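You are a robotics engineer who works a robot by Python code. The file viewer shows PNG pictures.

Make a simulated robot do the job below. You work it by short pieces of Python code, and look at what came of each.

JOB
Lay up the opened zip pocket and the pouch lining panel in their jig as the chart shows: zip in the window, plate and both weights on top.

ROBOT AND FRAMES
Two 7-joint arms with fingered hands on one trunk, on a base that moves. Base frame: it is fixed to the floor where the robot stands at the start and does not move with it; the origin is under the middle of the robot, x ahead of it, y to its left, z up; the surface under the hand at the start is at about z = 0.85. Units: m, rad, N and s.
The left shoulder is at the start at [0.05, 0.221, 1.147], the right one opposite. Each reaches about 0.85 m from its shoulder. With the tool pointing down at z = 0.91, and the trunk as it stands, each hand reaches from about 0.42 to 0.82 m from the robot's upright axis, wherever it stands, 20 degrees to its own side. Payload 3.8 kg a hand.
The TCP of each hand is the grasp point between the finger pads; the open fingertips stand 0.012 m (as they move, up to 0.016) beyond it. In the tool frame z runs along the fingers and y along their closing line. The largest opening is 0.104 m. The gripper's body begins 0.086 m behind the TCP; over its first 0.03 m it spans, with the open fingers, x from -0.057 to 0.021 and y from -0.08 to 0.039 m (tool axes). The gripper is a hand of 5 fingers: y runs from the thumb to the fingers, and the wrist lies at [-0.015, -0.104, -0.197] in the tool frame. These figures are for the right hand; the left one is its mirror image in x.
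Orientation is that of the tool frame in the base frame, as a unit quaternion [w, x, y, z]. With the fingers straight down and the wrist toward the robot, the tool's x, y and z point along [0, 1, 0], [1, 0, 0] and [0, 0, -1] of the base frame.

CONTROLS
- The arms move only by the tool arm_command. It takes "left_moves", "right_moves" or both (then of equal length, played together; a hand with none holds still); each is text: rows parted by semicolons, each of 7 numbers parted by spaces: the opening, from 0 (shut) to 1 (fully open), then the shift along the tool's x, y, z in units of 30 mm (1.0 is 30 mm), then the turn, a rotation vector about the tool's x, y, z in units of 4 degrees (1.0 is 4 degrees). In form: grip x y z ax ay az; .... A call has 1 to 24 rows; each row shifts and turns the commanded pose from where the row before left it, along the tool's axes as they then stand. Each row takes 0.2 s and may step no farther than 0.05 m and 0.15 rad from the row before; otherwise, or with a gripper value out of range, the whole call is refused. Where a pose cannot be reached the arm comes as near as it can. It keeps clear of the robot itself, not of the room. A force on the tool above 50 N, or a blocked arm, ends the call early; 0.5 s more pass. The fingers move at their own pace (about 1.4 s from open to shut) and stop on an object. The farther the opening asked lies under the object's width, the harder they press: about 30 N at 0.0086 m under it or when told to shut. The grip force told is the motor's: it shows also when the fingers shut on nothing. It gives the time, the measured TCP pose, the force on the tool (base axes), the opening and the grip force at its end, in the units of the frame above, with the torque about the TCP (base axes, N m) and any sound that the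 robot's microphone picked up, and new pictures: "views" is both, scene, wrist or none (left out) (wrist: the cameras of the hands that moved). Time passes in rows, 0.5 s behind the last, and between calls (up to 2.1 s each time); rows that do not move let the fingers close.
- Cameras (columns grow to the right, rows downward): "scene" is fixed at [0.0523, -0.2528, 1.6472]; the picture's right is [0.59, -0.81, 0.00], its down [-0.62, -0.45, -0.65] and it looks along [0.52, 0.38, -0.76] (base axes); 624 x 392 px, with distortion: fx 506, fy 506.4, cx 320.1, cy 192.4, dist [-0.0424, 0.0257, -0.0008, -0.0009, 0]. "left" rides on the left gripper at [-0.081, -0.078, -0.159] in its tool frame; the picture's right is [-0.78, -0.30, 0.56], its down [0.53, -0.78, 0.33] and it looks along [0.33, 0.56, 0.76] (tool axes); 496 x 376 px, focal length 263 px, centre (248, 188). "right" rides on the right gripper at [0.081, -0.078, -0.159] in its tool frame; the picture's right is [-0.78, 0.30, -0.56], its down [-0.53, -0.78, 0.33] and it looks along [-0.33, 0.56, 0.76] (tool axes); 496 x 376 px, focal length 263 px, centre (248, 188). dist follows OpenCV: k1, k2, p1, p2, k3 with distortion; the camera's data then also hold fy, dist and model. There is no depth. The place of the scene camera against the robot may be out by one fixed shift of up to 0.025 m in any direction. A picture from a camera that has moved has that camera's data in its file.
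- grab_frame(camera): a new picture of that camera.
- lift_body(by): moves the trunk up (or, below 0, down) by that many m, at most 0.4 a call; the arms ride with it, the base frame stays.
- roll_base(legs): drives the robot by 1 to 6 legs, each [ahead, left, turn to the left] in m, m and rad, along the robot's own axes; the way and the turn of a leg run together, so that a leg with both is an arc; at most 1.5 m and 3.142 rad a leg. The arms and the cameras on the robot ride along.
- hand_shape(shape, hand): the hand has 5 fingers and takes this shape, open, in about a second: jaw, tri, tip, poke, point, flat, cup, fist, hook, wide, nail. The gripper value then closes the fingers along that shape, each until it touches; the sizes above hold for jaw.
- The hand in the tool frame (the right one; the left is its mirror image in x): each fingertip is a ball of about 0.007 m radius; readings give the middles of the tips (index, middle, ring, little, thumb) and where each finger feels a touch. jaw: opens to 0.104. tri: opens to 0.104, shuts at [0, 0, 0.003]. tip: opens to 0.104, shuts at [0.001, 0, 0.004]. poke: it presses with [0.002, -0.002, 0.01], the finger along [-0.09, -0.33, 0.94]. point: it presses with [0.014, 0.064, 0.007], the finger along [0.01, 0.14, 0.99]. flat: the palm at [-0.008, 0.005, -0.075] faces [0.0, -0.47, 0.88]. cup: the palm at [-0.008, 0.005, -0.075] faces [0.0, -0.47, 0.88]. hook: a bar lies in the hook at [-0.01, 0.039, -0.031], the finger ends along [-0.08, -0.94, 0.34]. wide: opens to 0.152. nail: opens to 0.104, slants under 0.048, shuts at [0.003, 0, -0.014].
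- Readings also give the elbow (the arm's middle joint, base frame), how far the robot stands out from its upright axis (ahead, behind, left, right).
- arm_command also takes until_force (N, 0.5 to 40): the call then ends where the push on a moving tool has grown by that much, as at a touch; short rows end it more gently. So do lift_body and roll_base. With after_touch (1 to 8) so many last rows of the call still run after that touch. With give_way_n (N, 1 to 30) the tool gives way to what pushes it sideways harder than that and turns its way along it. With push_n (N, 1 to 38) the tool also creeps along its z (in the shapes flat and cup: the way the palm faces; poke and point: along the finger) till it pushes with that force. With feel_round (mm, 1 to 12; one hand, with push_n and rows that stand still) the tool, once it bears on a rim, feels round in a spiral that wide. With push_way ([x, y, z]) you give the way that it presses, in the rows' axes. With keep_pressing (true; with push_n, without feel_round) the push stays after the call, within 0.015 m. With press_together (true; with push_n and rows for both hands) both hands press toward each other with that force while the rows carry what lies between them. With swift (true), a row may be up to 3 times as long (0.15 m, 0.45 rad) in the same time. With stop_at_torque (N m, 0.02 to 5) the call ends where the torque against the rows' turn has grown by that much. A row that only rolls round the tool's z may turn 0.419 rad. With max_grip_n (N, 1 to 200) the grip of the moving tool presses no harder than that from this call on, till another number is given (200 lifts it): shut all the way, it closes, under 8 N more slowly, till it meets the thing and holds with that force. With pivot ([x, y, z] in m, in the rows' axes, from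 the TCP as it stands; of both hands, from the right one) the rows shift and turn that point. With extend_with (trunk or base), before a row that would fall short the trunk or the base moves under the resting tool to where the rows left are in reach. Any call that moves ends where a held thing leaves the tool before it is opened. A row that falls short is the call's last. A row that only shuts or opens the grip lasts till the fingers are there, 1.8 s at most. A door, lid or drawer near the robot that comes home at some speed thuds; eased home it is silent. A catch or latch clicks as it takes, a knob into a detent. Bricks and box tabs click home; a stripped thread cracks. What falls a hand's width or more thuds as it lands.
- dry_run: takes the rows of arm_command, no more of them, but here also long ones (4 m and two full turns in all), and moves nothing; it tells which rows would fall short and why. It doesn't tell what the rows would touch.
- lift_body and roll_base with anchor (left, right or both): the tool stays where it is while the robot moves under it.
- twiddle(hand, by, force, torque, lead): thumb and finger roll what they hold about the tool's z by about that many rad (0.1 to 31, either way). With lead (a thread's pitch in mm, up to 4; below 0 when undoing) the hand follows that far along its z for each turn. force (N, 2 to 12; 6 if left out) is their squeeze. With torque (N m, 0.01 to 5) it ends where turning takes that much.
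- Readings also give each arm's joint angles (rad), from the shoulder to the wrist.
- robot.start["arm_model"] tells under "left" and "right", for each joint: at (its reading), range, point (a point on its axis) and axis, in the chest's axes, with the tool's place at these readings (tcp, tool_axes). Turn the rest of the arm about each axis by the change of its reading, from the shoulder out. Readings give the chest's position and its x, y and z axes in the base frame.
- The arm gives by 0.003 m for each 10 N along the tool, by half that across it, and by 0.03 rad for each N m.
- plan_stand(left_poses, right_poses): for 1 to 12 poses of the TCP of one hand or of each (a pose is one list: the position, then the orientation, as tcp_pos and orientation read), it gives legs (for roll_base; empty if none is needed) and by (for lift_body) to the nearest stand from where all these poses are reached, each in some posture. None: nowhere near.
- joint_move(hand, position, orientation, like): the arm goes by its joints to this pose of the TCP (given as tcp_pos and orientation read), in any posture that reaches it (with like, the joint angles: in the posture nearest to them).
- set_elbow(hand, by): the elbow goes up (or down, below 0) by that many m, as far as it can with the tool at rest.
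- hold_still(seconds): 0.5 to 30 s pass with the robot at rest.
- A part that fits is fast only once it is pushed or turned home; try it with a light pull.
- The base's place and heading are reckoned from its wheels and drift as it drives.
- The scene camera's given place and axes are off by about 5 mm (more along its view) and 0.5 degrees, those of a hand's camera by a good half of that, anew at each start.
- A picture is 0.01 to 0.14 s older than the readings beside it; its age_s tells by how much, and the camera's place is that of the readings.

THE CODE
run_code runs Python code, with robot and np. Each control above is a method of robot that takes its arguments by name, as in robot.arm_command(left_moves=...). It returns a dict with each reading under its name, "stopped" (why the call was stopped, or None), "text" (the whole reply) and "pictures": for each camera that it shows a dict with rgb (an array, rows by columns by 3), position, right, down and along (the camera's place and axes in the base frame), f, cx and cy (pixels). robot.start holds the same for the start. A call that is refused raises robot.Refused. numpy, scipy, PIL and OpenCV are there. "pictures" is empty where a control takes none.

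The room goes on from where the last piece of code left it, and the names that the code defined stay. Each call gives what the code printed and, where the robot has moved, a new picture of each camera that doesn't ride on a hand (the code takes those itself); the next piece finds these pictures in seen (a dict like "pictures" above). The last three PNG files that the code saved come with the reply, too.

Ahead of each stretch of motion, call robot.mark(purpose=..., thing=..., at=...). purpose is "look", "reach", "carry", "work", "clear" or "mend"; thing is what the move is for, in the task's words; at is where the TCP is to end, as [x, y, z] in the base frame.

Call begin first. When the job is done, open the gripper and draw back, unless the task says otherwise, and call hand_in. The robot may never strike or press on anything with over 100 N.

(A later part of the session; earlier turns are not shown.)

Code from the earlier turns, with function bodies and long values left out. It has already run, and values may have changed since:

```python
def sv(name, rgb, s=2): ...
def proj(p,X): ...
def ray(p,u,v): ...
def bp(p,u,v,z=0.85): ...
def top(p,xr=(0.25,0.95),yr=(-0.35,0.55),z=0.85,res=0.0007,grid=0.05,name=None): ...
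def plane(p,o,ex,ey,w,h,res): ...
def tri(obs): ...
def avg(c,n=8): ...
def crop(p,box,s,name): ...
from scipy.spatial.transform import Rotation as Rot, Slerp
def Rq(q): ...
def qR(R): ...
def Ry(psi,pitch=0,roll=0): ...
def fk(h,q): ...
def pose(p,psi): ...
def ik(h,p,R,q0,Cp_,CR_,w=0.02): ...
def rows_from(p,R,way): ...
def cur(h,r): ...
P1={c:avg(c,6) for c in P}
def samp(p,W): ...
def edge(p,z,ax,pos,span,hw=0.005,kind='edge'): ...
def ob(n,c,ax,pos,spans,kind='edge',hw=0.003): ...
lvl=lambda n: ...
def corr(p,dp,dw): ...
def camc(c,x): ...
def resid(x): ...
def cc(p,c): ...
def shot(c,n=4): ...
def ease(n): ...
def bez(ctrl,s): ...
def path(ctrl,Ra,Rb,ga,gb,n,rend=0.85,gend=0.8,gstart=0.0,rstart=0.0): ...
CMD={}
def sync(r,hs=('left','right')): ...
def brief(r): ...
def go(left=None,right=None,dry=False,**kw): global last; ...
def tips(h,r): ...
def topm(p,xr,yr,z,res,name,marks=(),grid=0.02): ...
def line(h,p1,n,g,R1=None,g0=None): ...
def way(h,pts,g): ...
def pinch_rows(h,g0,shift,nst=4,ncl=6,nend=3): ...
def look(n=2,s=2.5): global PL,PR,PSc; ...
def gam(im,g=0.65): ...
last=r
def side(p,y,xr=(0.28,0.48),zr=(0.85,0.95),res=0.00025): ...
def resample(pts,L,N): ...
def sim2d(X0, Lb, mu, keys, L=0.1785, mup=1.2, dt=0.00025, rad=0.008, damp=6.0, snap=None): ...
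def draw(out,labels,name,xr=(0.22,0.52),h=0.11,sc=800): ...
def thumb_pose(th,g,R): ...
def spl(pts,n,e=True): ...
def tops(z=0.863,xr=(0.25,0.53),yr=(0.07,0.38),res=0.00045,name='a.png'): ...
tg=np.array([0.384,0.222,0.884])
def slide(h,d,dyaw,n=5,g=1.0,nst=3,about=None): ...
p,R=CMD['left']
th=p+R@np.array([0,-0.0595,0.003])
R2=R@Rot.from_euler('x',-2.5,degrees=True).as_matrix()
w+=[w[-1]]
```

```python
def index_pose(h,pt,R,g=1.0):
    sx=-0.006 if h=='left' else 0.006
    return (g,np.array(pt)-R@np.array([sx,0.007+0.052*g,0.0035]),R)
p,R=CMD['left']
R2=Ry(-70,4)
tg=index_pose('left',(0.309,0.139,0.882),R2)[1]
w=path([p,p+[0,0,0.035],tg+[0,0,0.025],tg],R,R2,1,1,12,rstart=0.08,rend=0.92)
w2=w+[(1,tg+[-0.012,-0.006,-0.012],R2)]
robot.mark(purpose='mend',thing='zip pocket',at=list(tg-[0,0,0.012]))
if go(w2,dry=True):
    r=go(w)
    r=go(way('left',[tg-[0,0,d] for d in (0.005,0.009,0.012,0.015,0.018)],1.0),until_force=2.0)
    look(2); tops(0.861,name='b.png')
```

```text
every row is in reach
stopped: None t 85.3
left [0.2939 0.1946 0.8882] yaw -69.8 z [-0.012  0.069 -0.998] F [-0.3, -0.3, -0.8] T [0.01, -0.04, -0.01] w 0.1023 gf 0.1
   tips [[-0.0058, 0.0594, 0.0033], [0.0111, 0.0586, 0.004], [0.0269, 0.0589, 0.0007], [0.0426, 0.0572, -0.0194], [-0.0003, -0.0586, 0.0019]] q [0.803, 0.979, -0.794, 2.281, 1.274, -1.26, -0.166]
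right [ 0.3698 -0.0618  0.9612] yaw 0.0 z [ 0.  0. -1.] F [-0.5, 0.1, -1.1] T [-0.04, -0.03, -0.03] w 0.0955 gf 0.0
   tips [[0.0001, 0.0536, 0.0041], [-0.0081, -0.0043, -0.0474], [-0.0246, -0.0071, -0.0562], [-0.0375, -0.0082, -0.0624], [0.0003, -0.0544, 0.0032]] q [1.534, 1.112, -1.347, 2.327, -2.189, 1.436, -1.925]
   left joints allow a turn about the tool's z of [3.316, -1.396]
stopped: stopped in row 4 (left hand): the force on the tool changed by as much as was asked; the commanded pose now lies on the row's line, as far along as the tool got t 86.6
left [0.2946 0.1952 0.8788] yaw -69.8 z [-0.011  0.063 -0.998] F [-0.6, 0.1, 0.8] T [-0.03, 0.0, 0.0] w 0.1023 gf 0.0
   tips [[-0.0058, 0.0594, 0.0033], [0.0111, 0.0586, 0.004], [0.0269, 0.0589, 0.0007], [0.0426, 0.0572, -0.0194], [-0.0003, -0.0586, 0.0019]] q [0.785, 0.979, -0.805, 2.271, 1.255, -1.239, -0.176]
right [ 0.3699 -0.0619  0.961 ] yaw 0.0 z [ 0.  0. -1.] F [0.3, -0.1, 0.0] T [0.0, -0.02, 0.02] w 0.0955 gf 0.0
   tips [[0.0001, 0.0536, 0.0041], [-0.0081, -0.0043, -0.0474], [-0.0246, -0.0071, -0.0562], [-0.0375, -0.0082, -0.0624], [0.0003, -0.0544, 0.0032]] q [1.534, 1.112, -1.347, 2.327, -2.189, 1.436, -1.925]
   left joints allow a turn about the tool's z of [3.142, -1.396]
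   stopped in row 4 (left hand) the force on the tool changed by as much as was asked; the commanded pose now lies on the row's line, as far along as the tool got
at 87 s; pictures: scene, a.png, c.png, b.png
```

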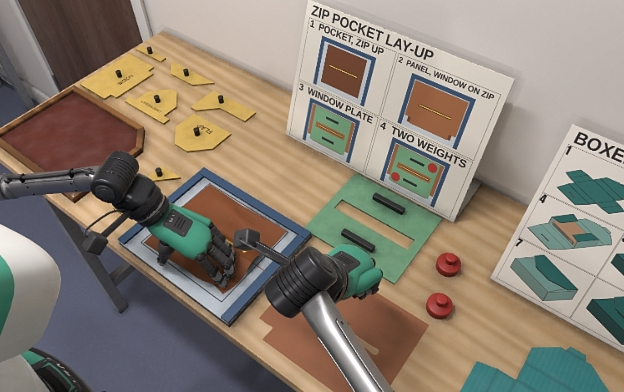

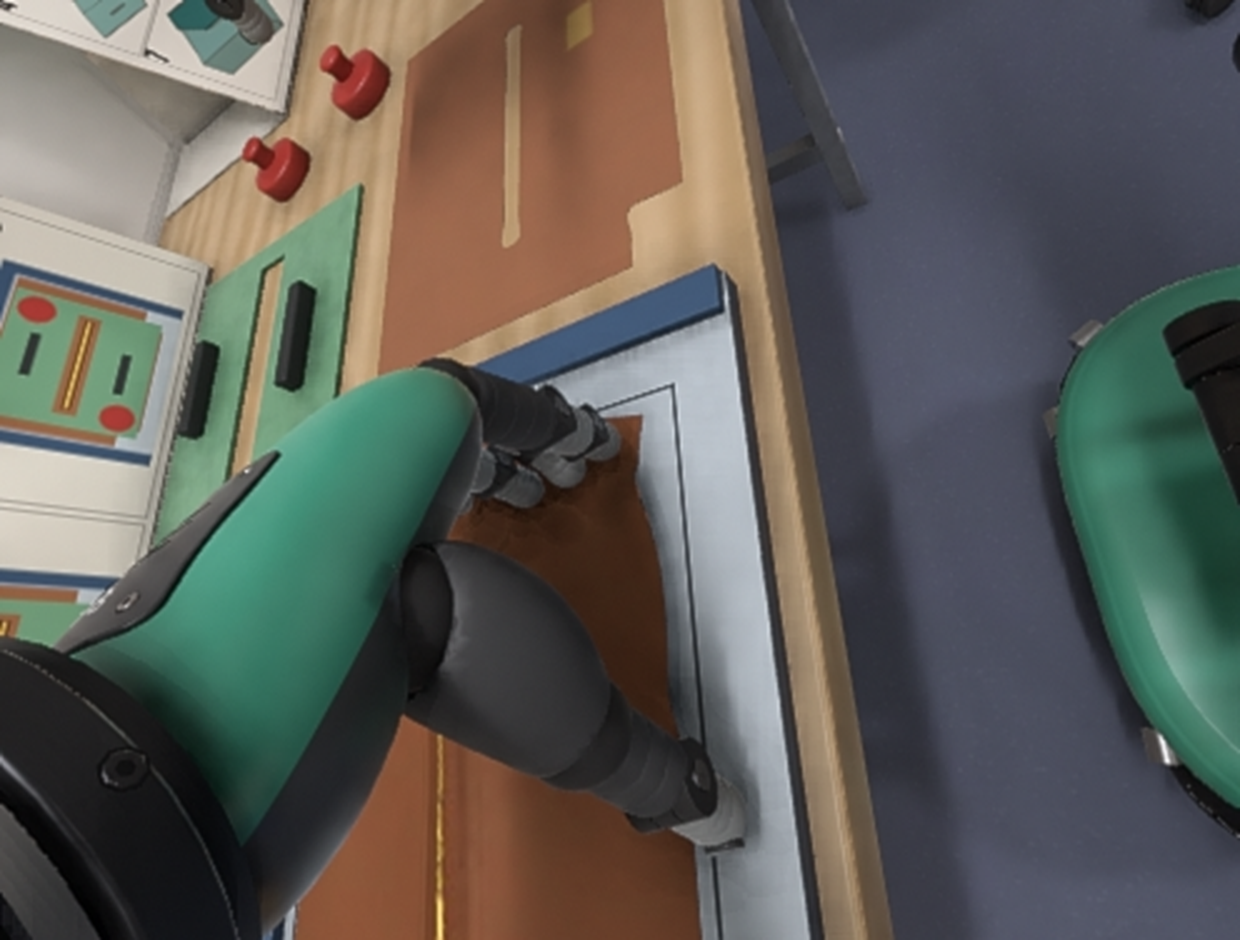

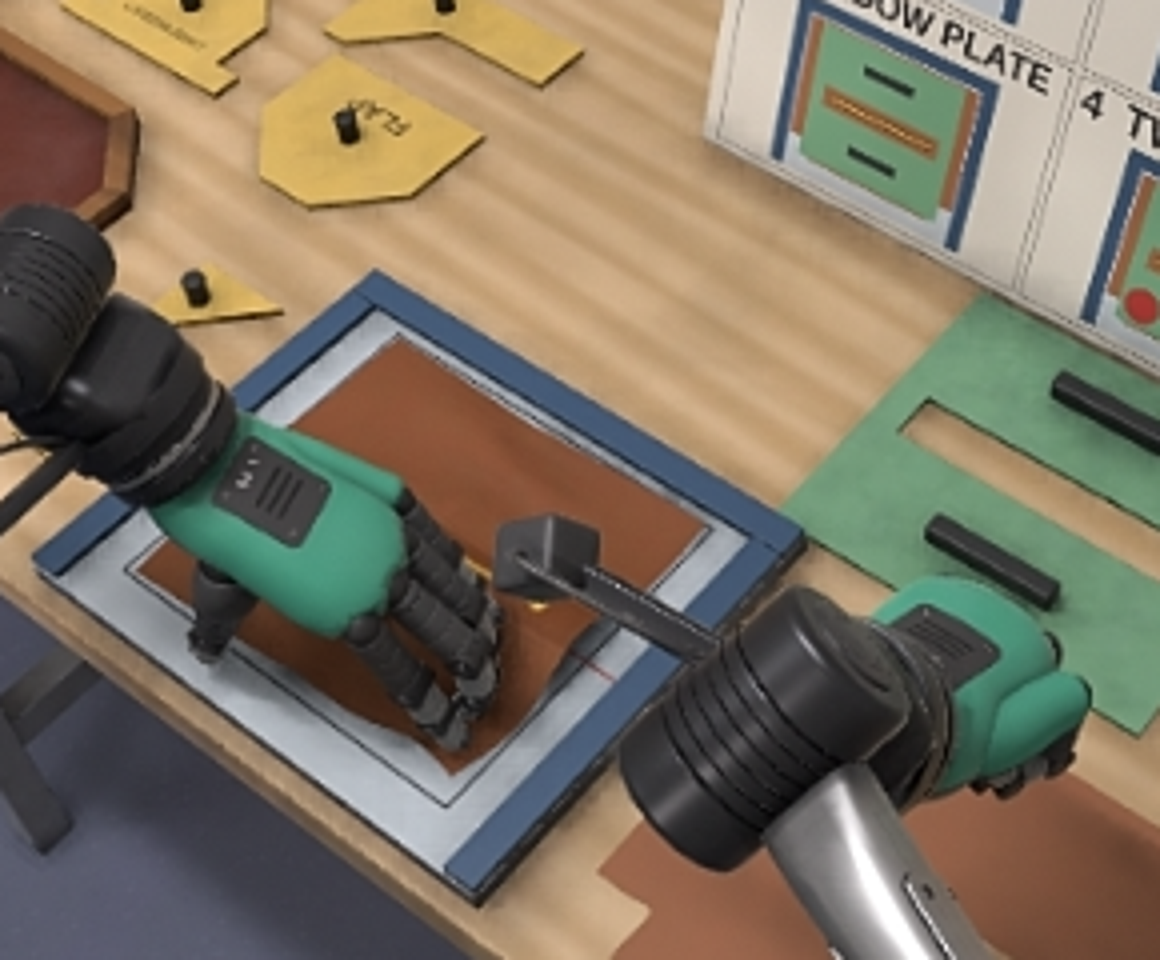

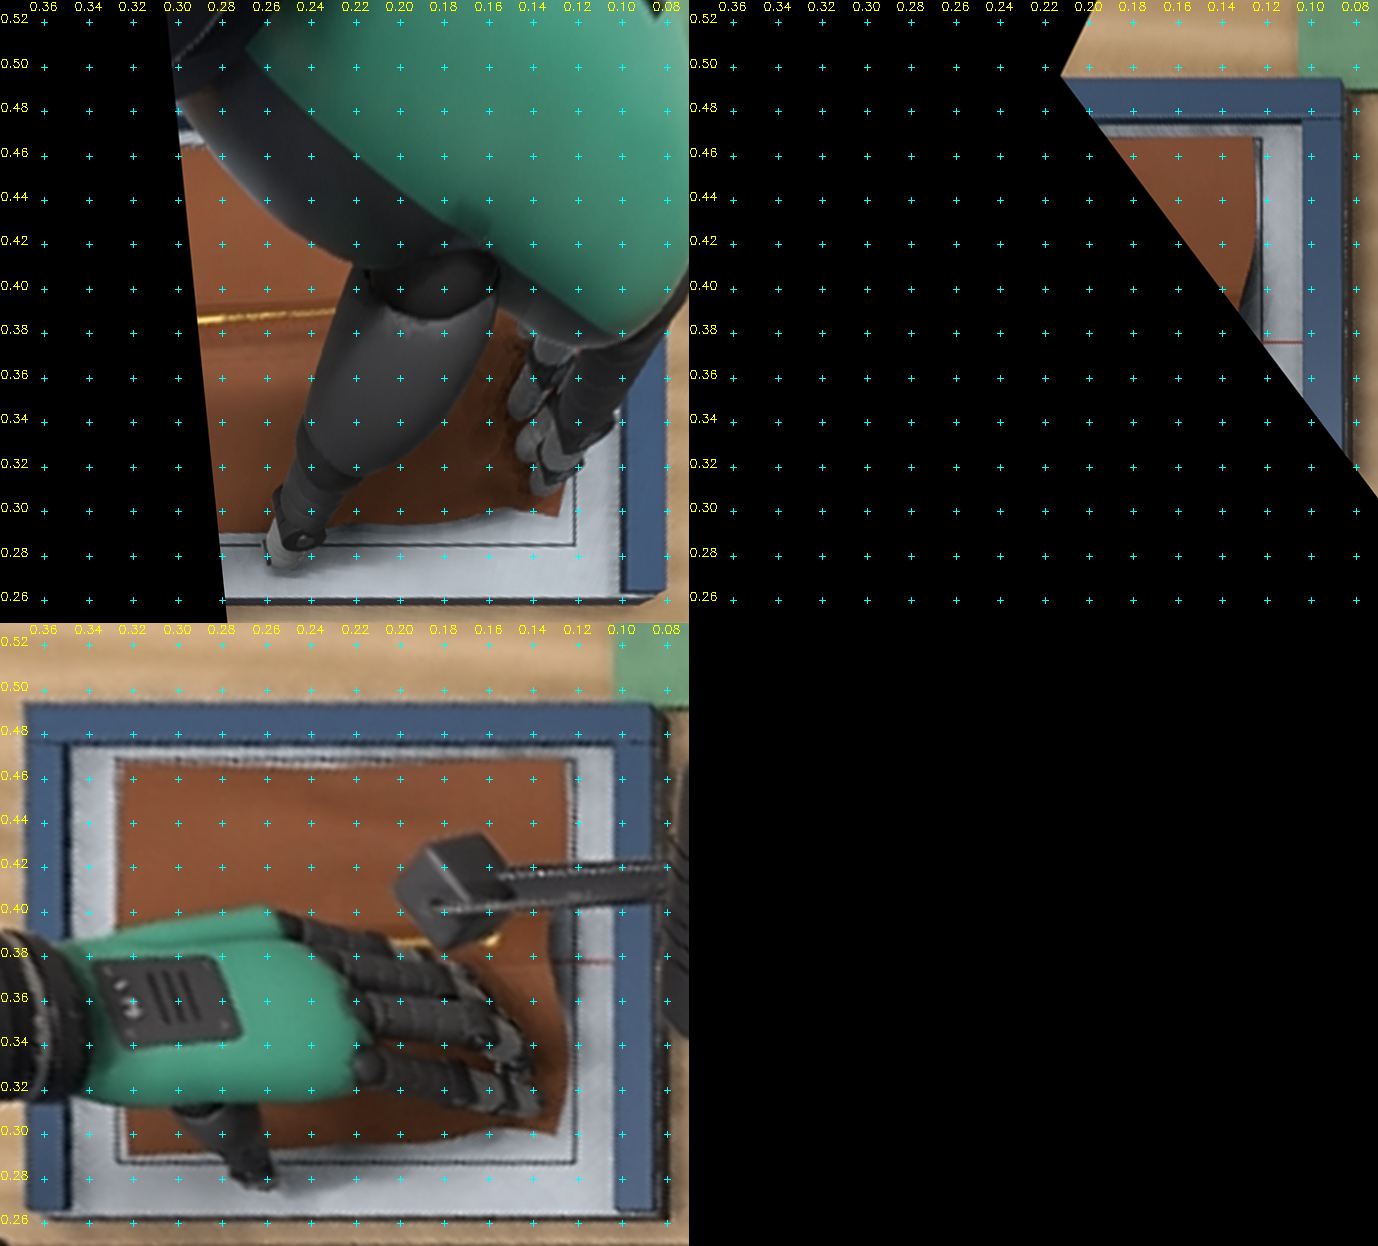

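```python
robot.mark(purpose='work',thing='zip pocket',at=list(CMD['left'][0]+[-0.0095,-0.004,0]))
r=go(slide('left',(-0.0095,-0.004),0,n=5),push_n=2.5)
look(2); tops(0.861,name='b.png')
```

```text
stopped: None t 88.8
left [0.286  0.1927 0.8771] yaw -69.6 z [-0.007  0.062 -0.998] F [1.0, 0.0, 3.5] T [-0.14, -0.12, 0.13] w 0.1021 gf 0.0
   tips [[-0.0058, 0.0594, 0.0033], [0.0111, 0.0586, 0.004], [0.0269, 0.0589, 0.0007], [0.0426, 0.0572, -0.0194], [-0.0003, -0.0586, 0.0019]] q [0.77, 0.988, -0.808, 2.306, 1.232, -1.23, -0.148]
right [ 0.3698 -0.0618  0.9612] yaw 0.0 z [ 0.  0. -1.] F [0.1, -0.6, 0.6] T [0.02, 0.02, 0.0] w 0.0955 gf 0.0
   tips [[0.0001, 0.0536, 0.0041], [-0.0081, -0.0043, -0.0474], [-0.0246, -0.0071, -0.0562], [-0.0375, -0.0082, -0.0624], [0.0003, -0.0544, 0.0032]] q [1.534, 1.112, -1.347, 2.327, -2.189, 1.436, -1.925]
   left joints allow a turn about the tool's z of [3.316, -1.396]
at 89 s; pictures: scene, a.png, c.png, b.png
```

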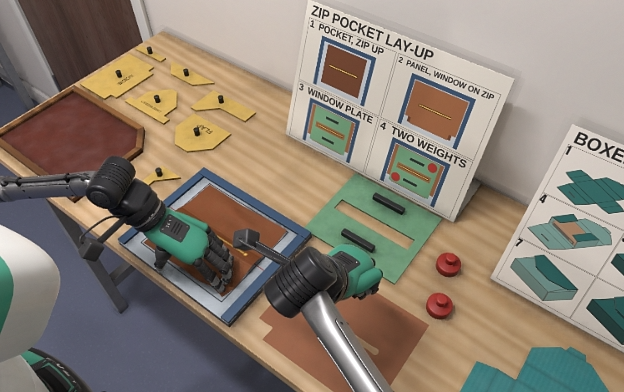

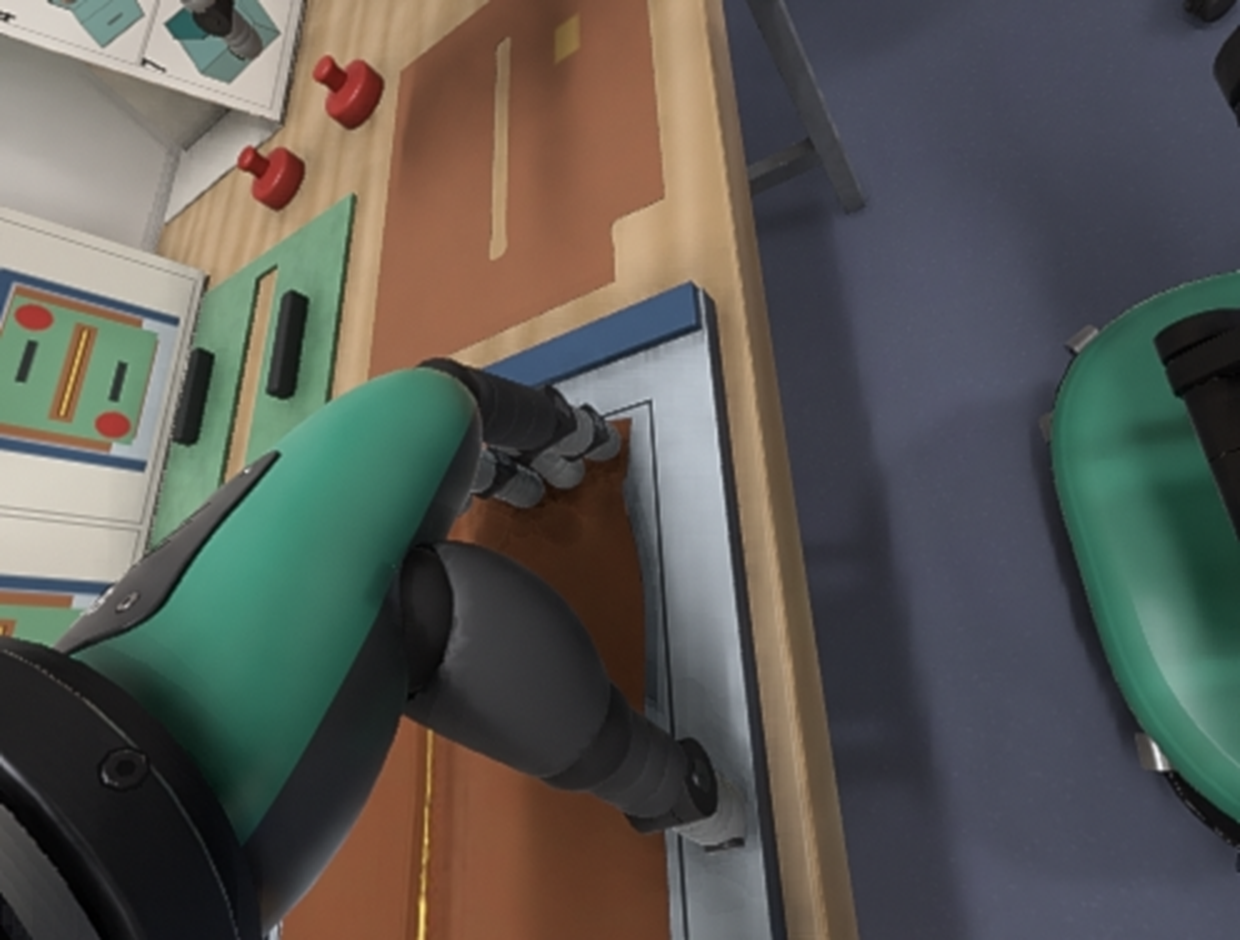

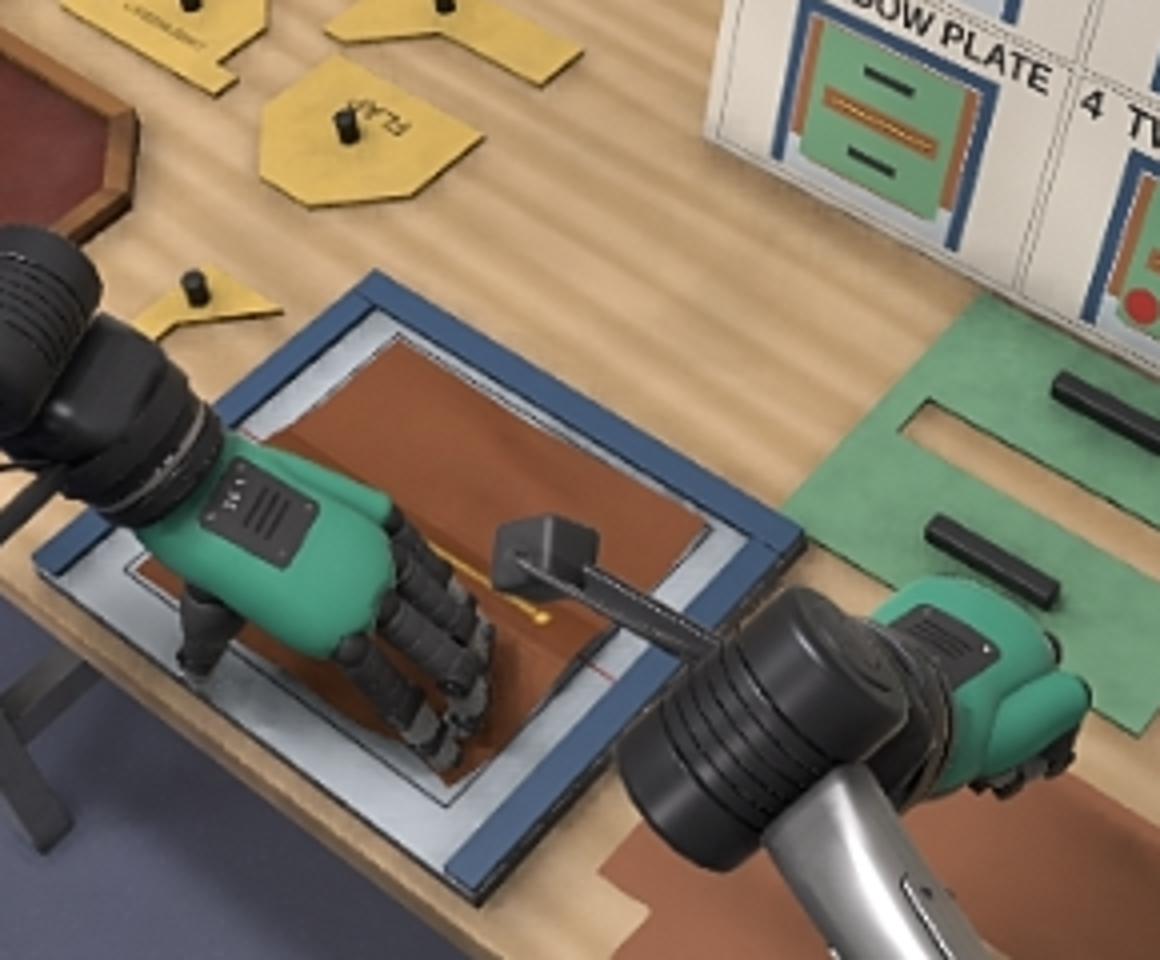

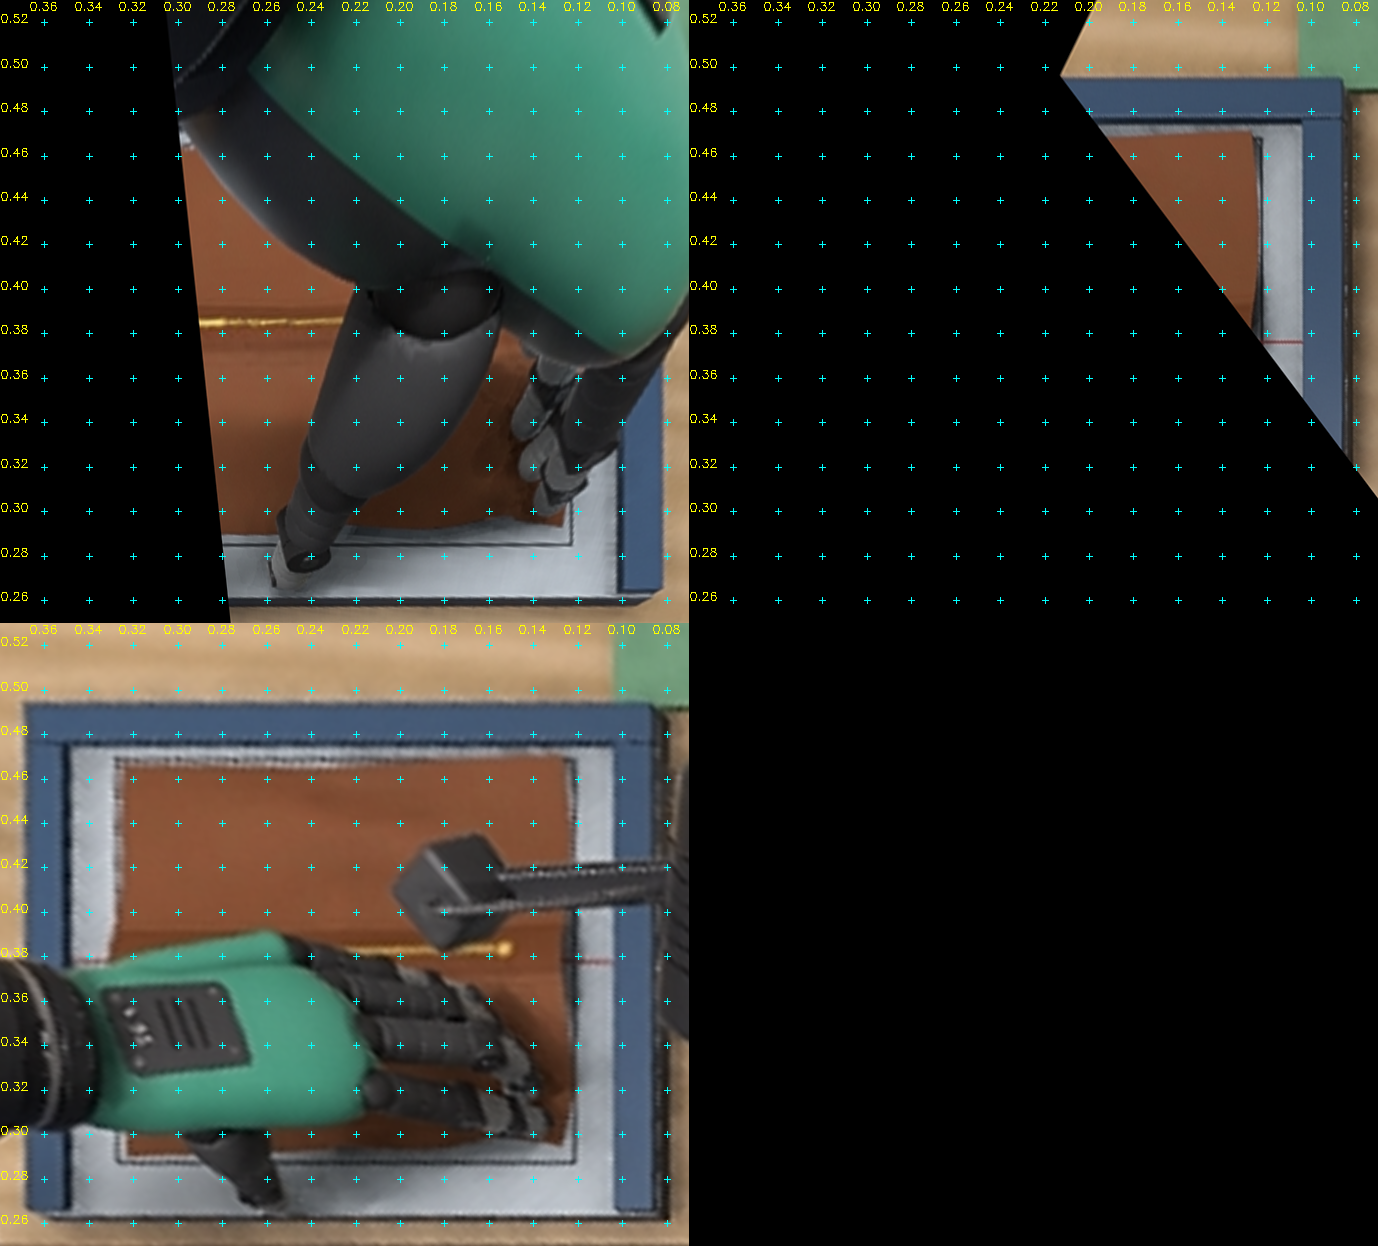

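```python
robot.mark(purpose='work',thing='zip pocket',at=list(CMD['left'][0]+[-0.006,-0.001,0]))
r=go(slide('left',(-0.0065,-0.001),0,n=4,nst=0),push_n=2.5)
look(2); tops(0.861,name='b.png')
```

```text
stopped: None t 90.0
left [0.2789 0.191  0.8775] yaw -69.6 z [-0.012  0.065 -0.998] F [0.7, 0.9, 3.6] T [-0.14, -0.14, 0.12] w 0.1021 gf 0.0
   tips [[-0.0058, 0.0594, 0.0033], [0.0111, 0.0586, 0.004], [0.0269, 0.0589, 0.0007], [0.0426, 0.0572, -0.0194], [-0.0003, -0.0586, 0.0019]] q [0.761, 0.998, -0.808, 2.328, 1.225, -1.229, -0.133]
right [ 0.3699 -0.0618  0.9612] yaw 0.0 z [ 0.  0. -1.] F [-0.1, 1.3, -0.6] T [-0.01, 0.02, -0.01] w 0.0955 gf 0.1
   tips [[0.0001, 0.0536, 0.0041], [-0.0081, -0.0043, -0.0474], [-0.0246, -0.0071, -0.0562], [-0.0375, -0.0082, -0.0624], [0.0003, -0.0544, 0.0032]] q [1.534, 1.112, -1.347, 2.327, -2.189, 1.436, -1.925]
   left joints allow a turn about the tool's z of [3.316, -1.396]
at 90 s; pictures: scene, a.png, c.png, b.png
```

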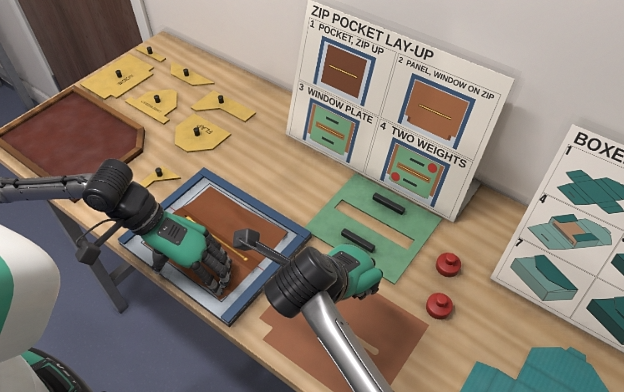

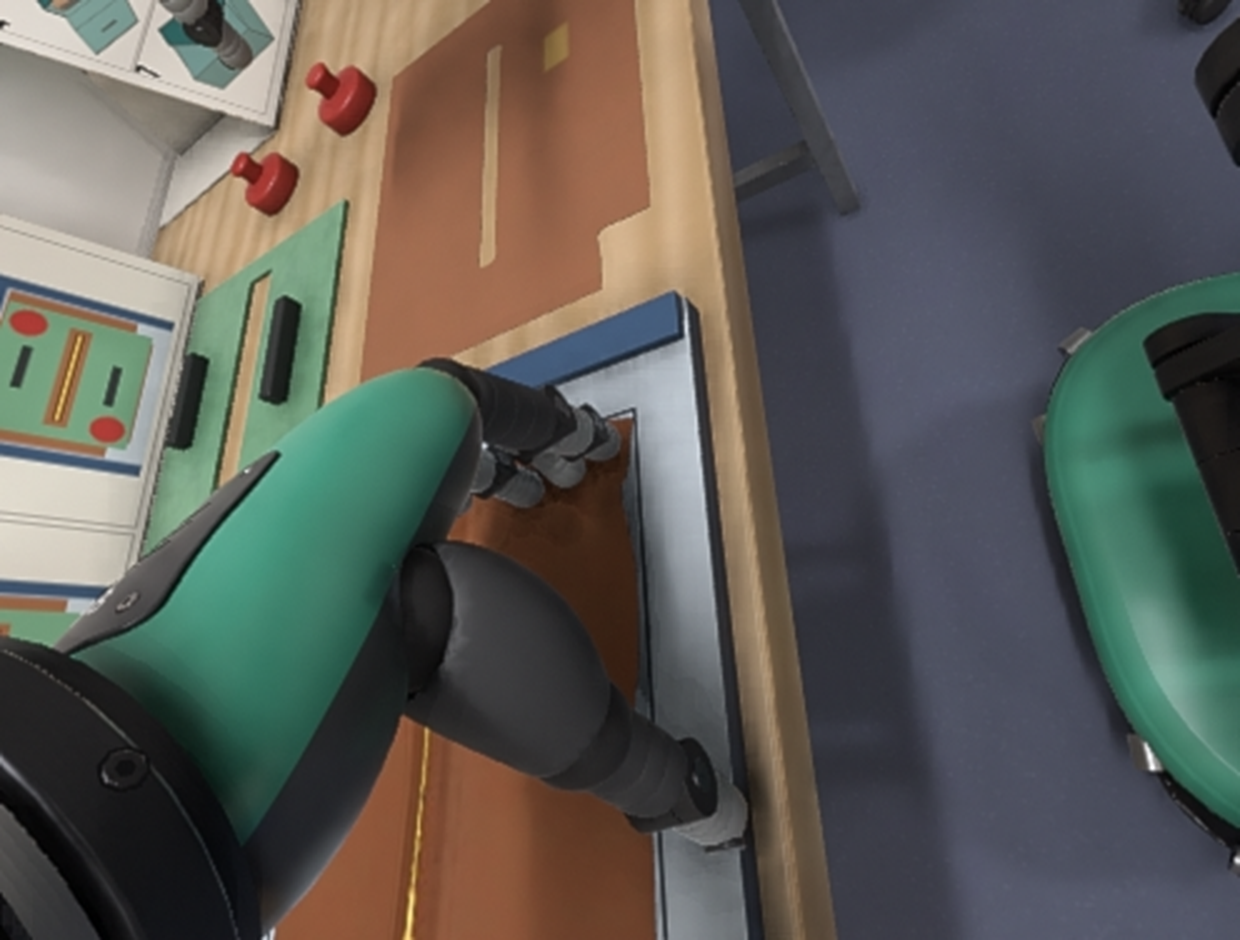

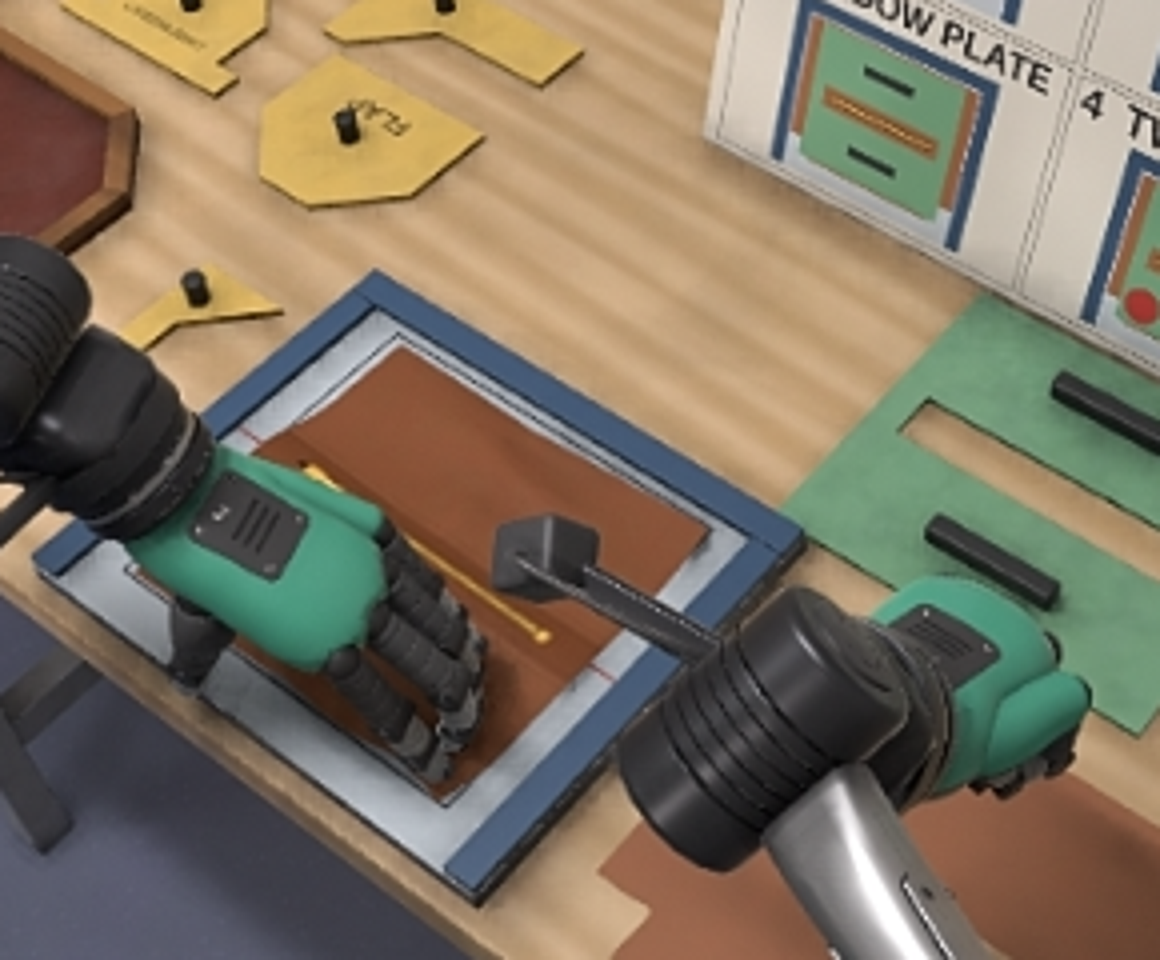

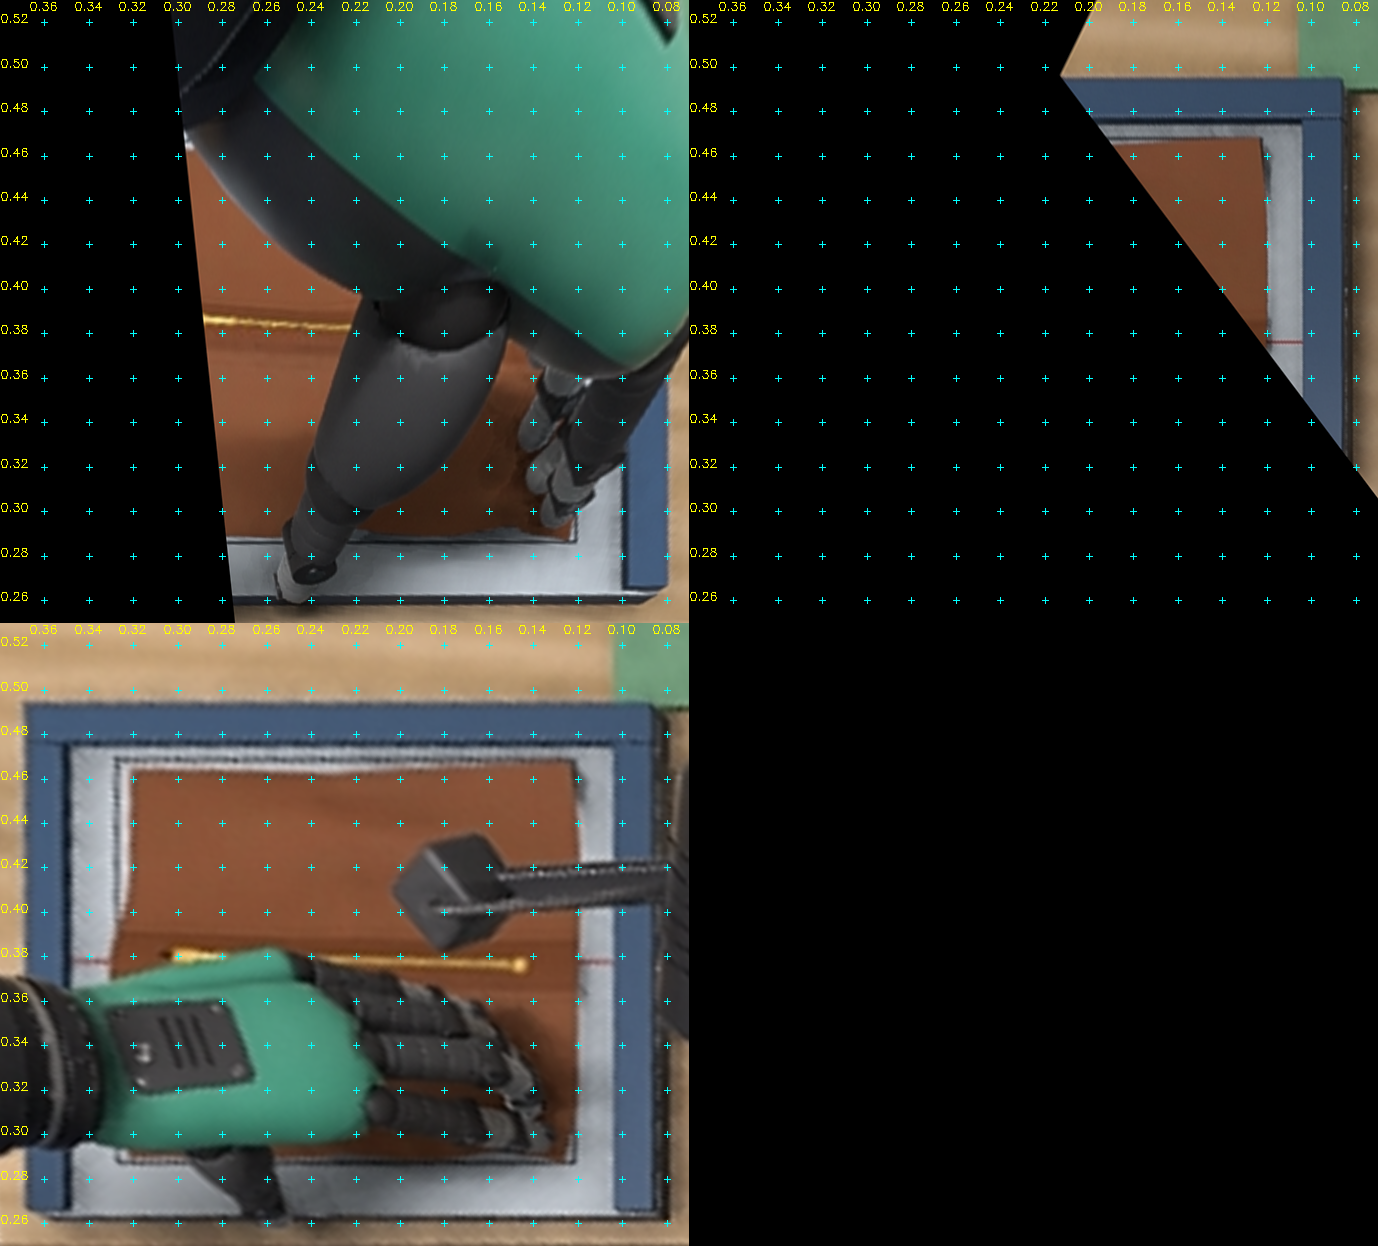

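```python
PL=shot('left',4); PR=shot('right',4); PSc=shot('scene',4)
for nm,p,sp in (('L',PL,(-0.05,0.05)),('S',PSc,(0.0,0.06)),('L1',cc(P1['left'],'left'),(0.37,0.45))):
    print(nm,edge(p,0.8505,'x',0.252,sp,0.006))
topm(PL,(0.22,0.50),(-0.2,0.12),0.8505,0.0004,'a.png'); topm(PR,(0.22,0.50),(-0.2,0.12),0.8505,0.0004,'b.png')
Cp=np.array(last['chest position']); CR=np.array(last['chest axes']).T
yP=-0.064
seq=[((0.275,yP,0.835),-25),((0.215,yP,0.833),-30),((0.247,yP,0.852),-35),((0.26,yP,0.862),-8),((0.33,yP,0.96),-15),((0.42,yP,1.03),-25),((0.52,0.224,1.03),-25),((0.42,0.224,0.93),-30),((0.325,0.224,0.888),-30),((0.30,0.224,0.9),-5)]
for b in [(-0.13,0,0),(-0.17,0,0),(-0.17,-0.06,0)]:
    print(b)
    for h in ('left','right'):
        q=np.array(last[h+'_joint angles'])
        for p,pt in seq:
            q,e,m,el=ik(h,p,Ry(0,pt),q,Cp+np.array(b),CR)
            if b==(-0.17,0,0) or e>0.002: print('  ',h,p,pt,np.round(q,2),'err %.3f marg %.2f'%(e,m),np.round(el,2))
```

```text
L 0.25249999999999995
S 0.25339999999999996
L1 0.25329999999999997
(-0.13, 0, 0)
   right (0.275, -0.064, 0.835) -25 [ 2.14  0.62 -2.57  2.24 -2.86  1.2  -0.93] err 0.011 marg 0.00 [ 0.07 -0.28  1.23]
   right (0.215, -0.064, 0.833) -30 [ 2.07  0.5  -2.57  2.39 -2.86  1.55 -0.77] err 0.021 marg 0.00 [ 0.09 -0.25  1.22]
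   right (0.247, -0.064, 0.852) -35 [ 2.11  0.47 -2.57  2.34 -2.86  1.55 -0.75] err 0.022 marg 0.00 [ 0.09 -0.24  1.23]
(-0.17, 0, 0)
   left (0.275, -0.064, 0.835) -25 [ 0.96 -0.08 -1.36  1.42 -0.27 -1.45  1.39] err 0.000 marg 0.32 [0.01 0.27 0.96]
   left (0.215, -0.064, 0.833) -30 [ 0.77 -0.06 -1.37  1.59 -0.54 -1.54  1.36] err 0.000 marg 0.34 [-0.03  0.27  0.92]
   left (0.247, -0.064, 0.852) -35 [ 0.8  -0.07 -1.35  1.54 -0.6  -1.47  1.36] err 0.000 marg 0.33 [-0.02  0.27  0.92]
   left (0.26, -0.064, 0.862) -8 [ 1.05 -0.12 -1.21  1.43  0.07 -1.58  1.22] err 0.000 marg 0.28 [0.03 0.26 0.98]
   left (0.33, -0.064, 0.96) -15 [ 1.42 -0.11 -1.31  1.29  0.33 -1.5   1.28] err 0.000 marg 0.29 [0.07 0.26 1.07]
   left (0.42, -0.064, 1.03) -25 [ 1.68 -0.19 -1.46  0.95  0.46 -1.23  1.29] err 0.000 marg 0.21 [0.08 0.24 1.14]
   left (0.52, 0.224, 1.03) -25 [ 1.62  0.45 -1.36  1.16  0.63 -0.9   0.93] err 0.000 marg 0.86 [0.07 0.42 1.13]
   left (0.42, 0.224, 0.93) -30 [ 1.32  0.72 -1.36  1.71  0.17 -1.01  1.32] err 0.000 marg 0.81 [0.02 0.49 1.06]
   left (0.325, 0.224, 0.888) -30 [ 1.14  0.87 -1.38  2.04 -0.02 -1.16  1.46] err 0.000 marg 0.47 [-0.02  0.53  1.04]
   left (0.3, 0.224, 0.9) -5 [ 1.32  0.83 -1.31  1.96  0.66 -1.31  1.16] err 0.000 marg 0.55 [0.   0.52 1.07]
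   right (0.275, -0.064, 0.835) -25 [ 2.13  0.6  -2.57  2.11 -2.86  1.09 -0.93] err 0.008 marg 0.00 [ 0.04 -0.27  1.23]
   right (0.215, -0.064, 0.833) -30 [ 2.1   0.53 -2.57  2.29 -2.86  1.4  -0.82] err 0.017 marg 0.00 [ 0.05 -0.25  1.22]
   right (0.247, -0.064, 0.852) -35 [ 2.13  0.49 -2.57  2.23 -2.86  1.4  -0.8 ] err 0.019 marg 0.00 [ 0.05 -0.24  1.23]
   right (0.26, -0.064, 0.862) -8 [ 1.86  0.97 -2.07  2.14 -2.56  1.04 -1.58] err 0.000 marg 0.30 [-0.02 -0.35  1.16]
   right (0.33, -0.064, 0.96) -15 [ 1.89  0.95 -1.84  2.01 -2.43  1.06 -1.79] err 0.000 marg 0.44 [-0.01 -0.34  1.17]
   right (0.42, -0.064, 1.03) -25 [ 1.94  0.82 -1.81  1.73 -2.45  0.93 -1.84] err 0.000 marg 0.41 [ 0.01 -0.31  1.19]
   right (0.52, 0.224, 1.03) -25 [ 1.75 -0.4  -1.65  0.26 -2.34  0.77 -2.1 ] err 0.010 marg 0.00 [0.05 0.02 1.15]
   right (0.42, 0.224, 0.93) -30 [ 1.87 -0.15 -2.13  1.14 -2.5   1.03 -1.28] err 0.000 marg 0.26 [ 0.08 -0.05  1.18]
   right (0.325, 0.224, 0.888) -30 [ 1.88 -0.11 -2.16  1.5  -2.59  1.28 -1.05] err 0.000 marg 0.27 [ 0.08 -0.07  1.18]
   right (0.3, 0.224, 0.9) -5 [ 1.83  0.01 -1.88  1.42 -2.17  1.23 -1.52] err 0.000 marg 0.41 [ 0.09 -0.1   1.17]
(-0.17, -0.06, 0)
   right (0.275, -0.064, 0.835) -25 [ 2.11  0.38 -2.57  2.08 -2.86  1.17 -0.75] err 0.002 marg 0.00 [ 0.06 -0.27  1.23]
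   right (0.215, -0.064, 0.833) -30 [ 2.07  0.3  -2.57  2.24 -2.86  1.47 -0.65] err 0.008 marg 0.00 [ 0.07 -0.25  1.22]
   right (0.247, -0.064, 0.852) -35 [ 2.1   0.28 -2.57  2.18 -2.86  1.47 -0.65] err 0.010 marg 0.00 [ 0.07 -0.25  1.23]
   right (0.52, 0.224, 1.03) -25 [ 1.72 -0.4  -1.58  0.37 -2.52  0.77 -1.97] err 0.032 marg 0.00 [ 0.05 -0.04  1.15]
at 90 s; pictures: a.png, b.png
```

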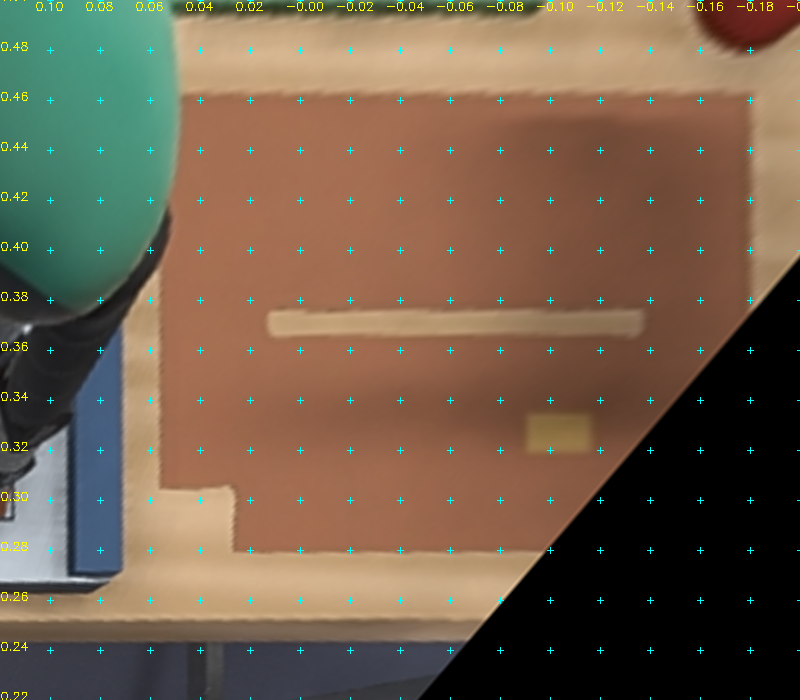

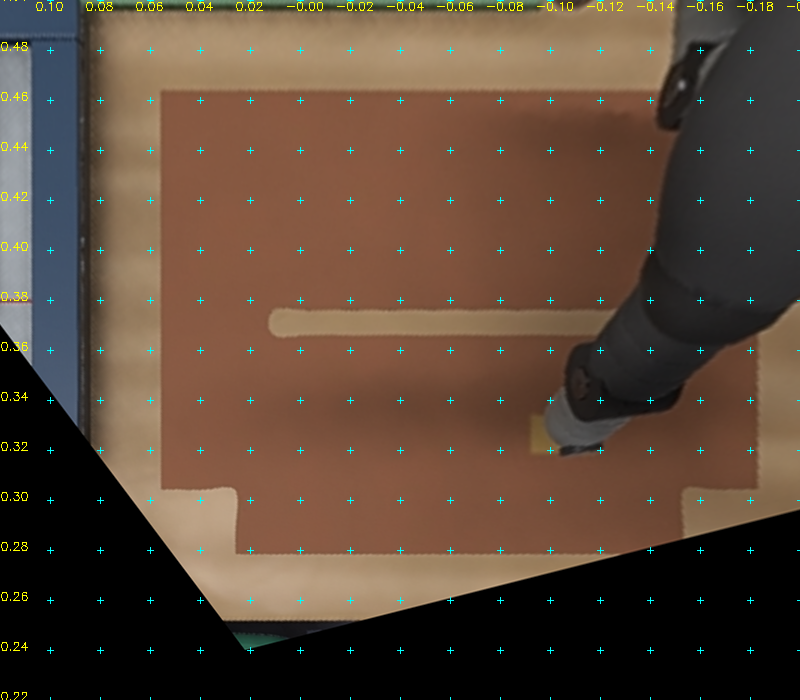

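```python
p,R=CMD['left']
R2=Ry(-45,5)
tg=index_pose('left',(0.371,0.299,0.888),R2)[1]
w=path([p,p+[0,0,0.04],tg+[0,-0.01,0.025],tg],R,R2,1,1,10,rstart=0.1,rend=0.9)
robot.mark(purpose='mend',thing='zip pocket',at=list(tg-[0,0,0.018]))
if go(w,dry=True):
    r=go(w)
    look(2); tops(0.861,name='b.png')
```

```text
every row is in reach
stopped: None t 92.4
left [0.3338 0.3453 0.8934] yaw -45.1 z [-0.064  0.06  -0.996] F [0.3, 0.2, 0.6] T [0.0, 0.03, 0.01] w 0.1021 gf 0.0
   tips [[-0.0058, 0.0594, 0.0033], [0.0111, 0.0586, 0.004], [0.0269, 0.0589, 0.0007], [0.0426, 0.0572, -0.0194], [-0.0003, -0.0586, 0.0019]] q [0.618, 1.44, -0.585, 2.208, 1.466, -1.0, -0.096]
right [ 0.3699 -0.0618  0.9612] yaw 0.0 z [ 0.  0. -1.] F [0.1, 0.0, 0.3] T [-0.03, -0.01, 0.02] w 0.0955 gf 0.1
   tips [[0.0001, 0.0536, 0.0041], [-0.0081, -0.0043, -0.0474], [-0.0246, -0.0071, -0.0562], [-0.0375, -0.0082, -0.0624], [0.0003, -0.0544, 0.0032]] q [1.534, 1.112, -1.347, 2.327, -2.189, 1.436, -1.925]
   left joints allow a turn about the tool's z of [3.142, -1.571]
at 92 s; pictures: scene, a.png, c.png, b.png
```

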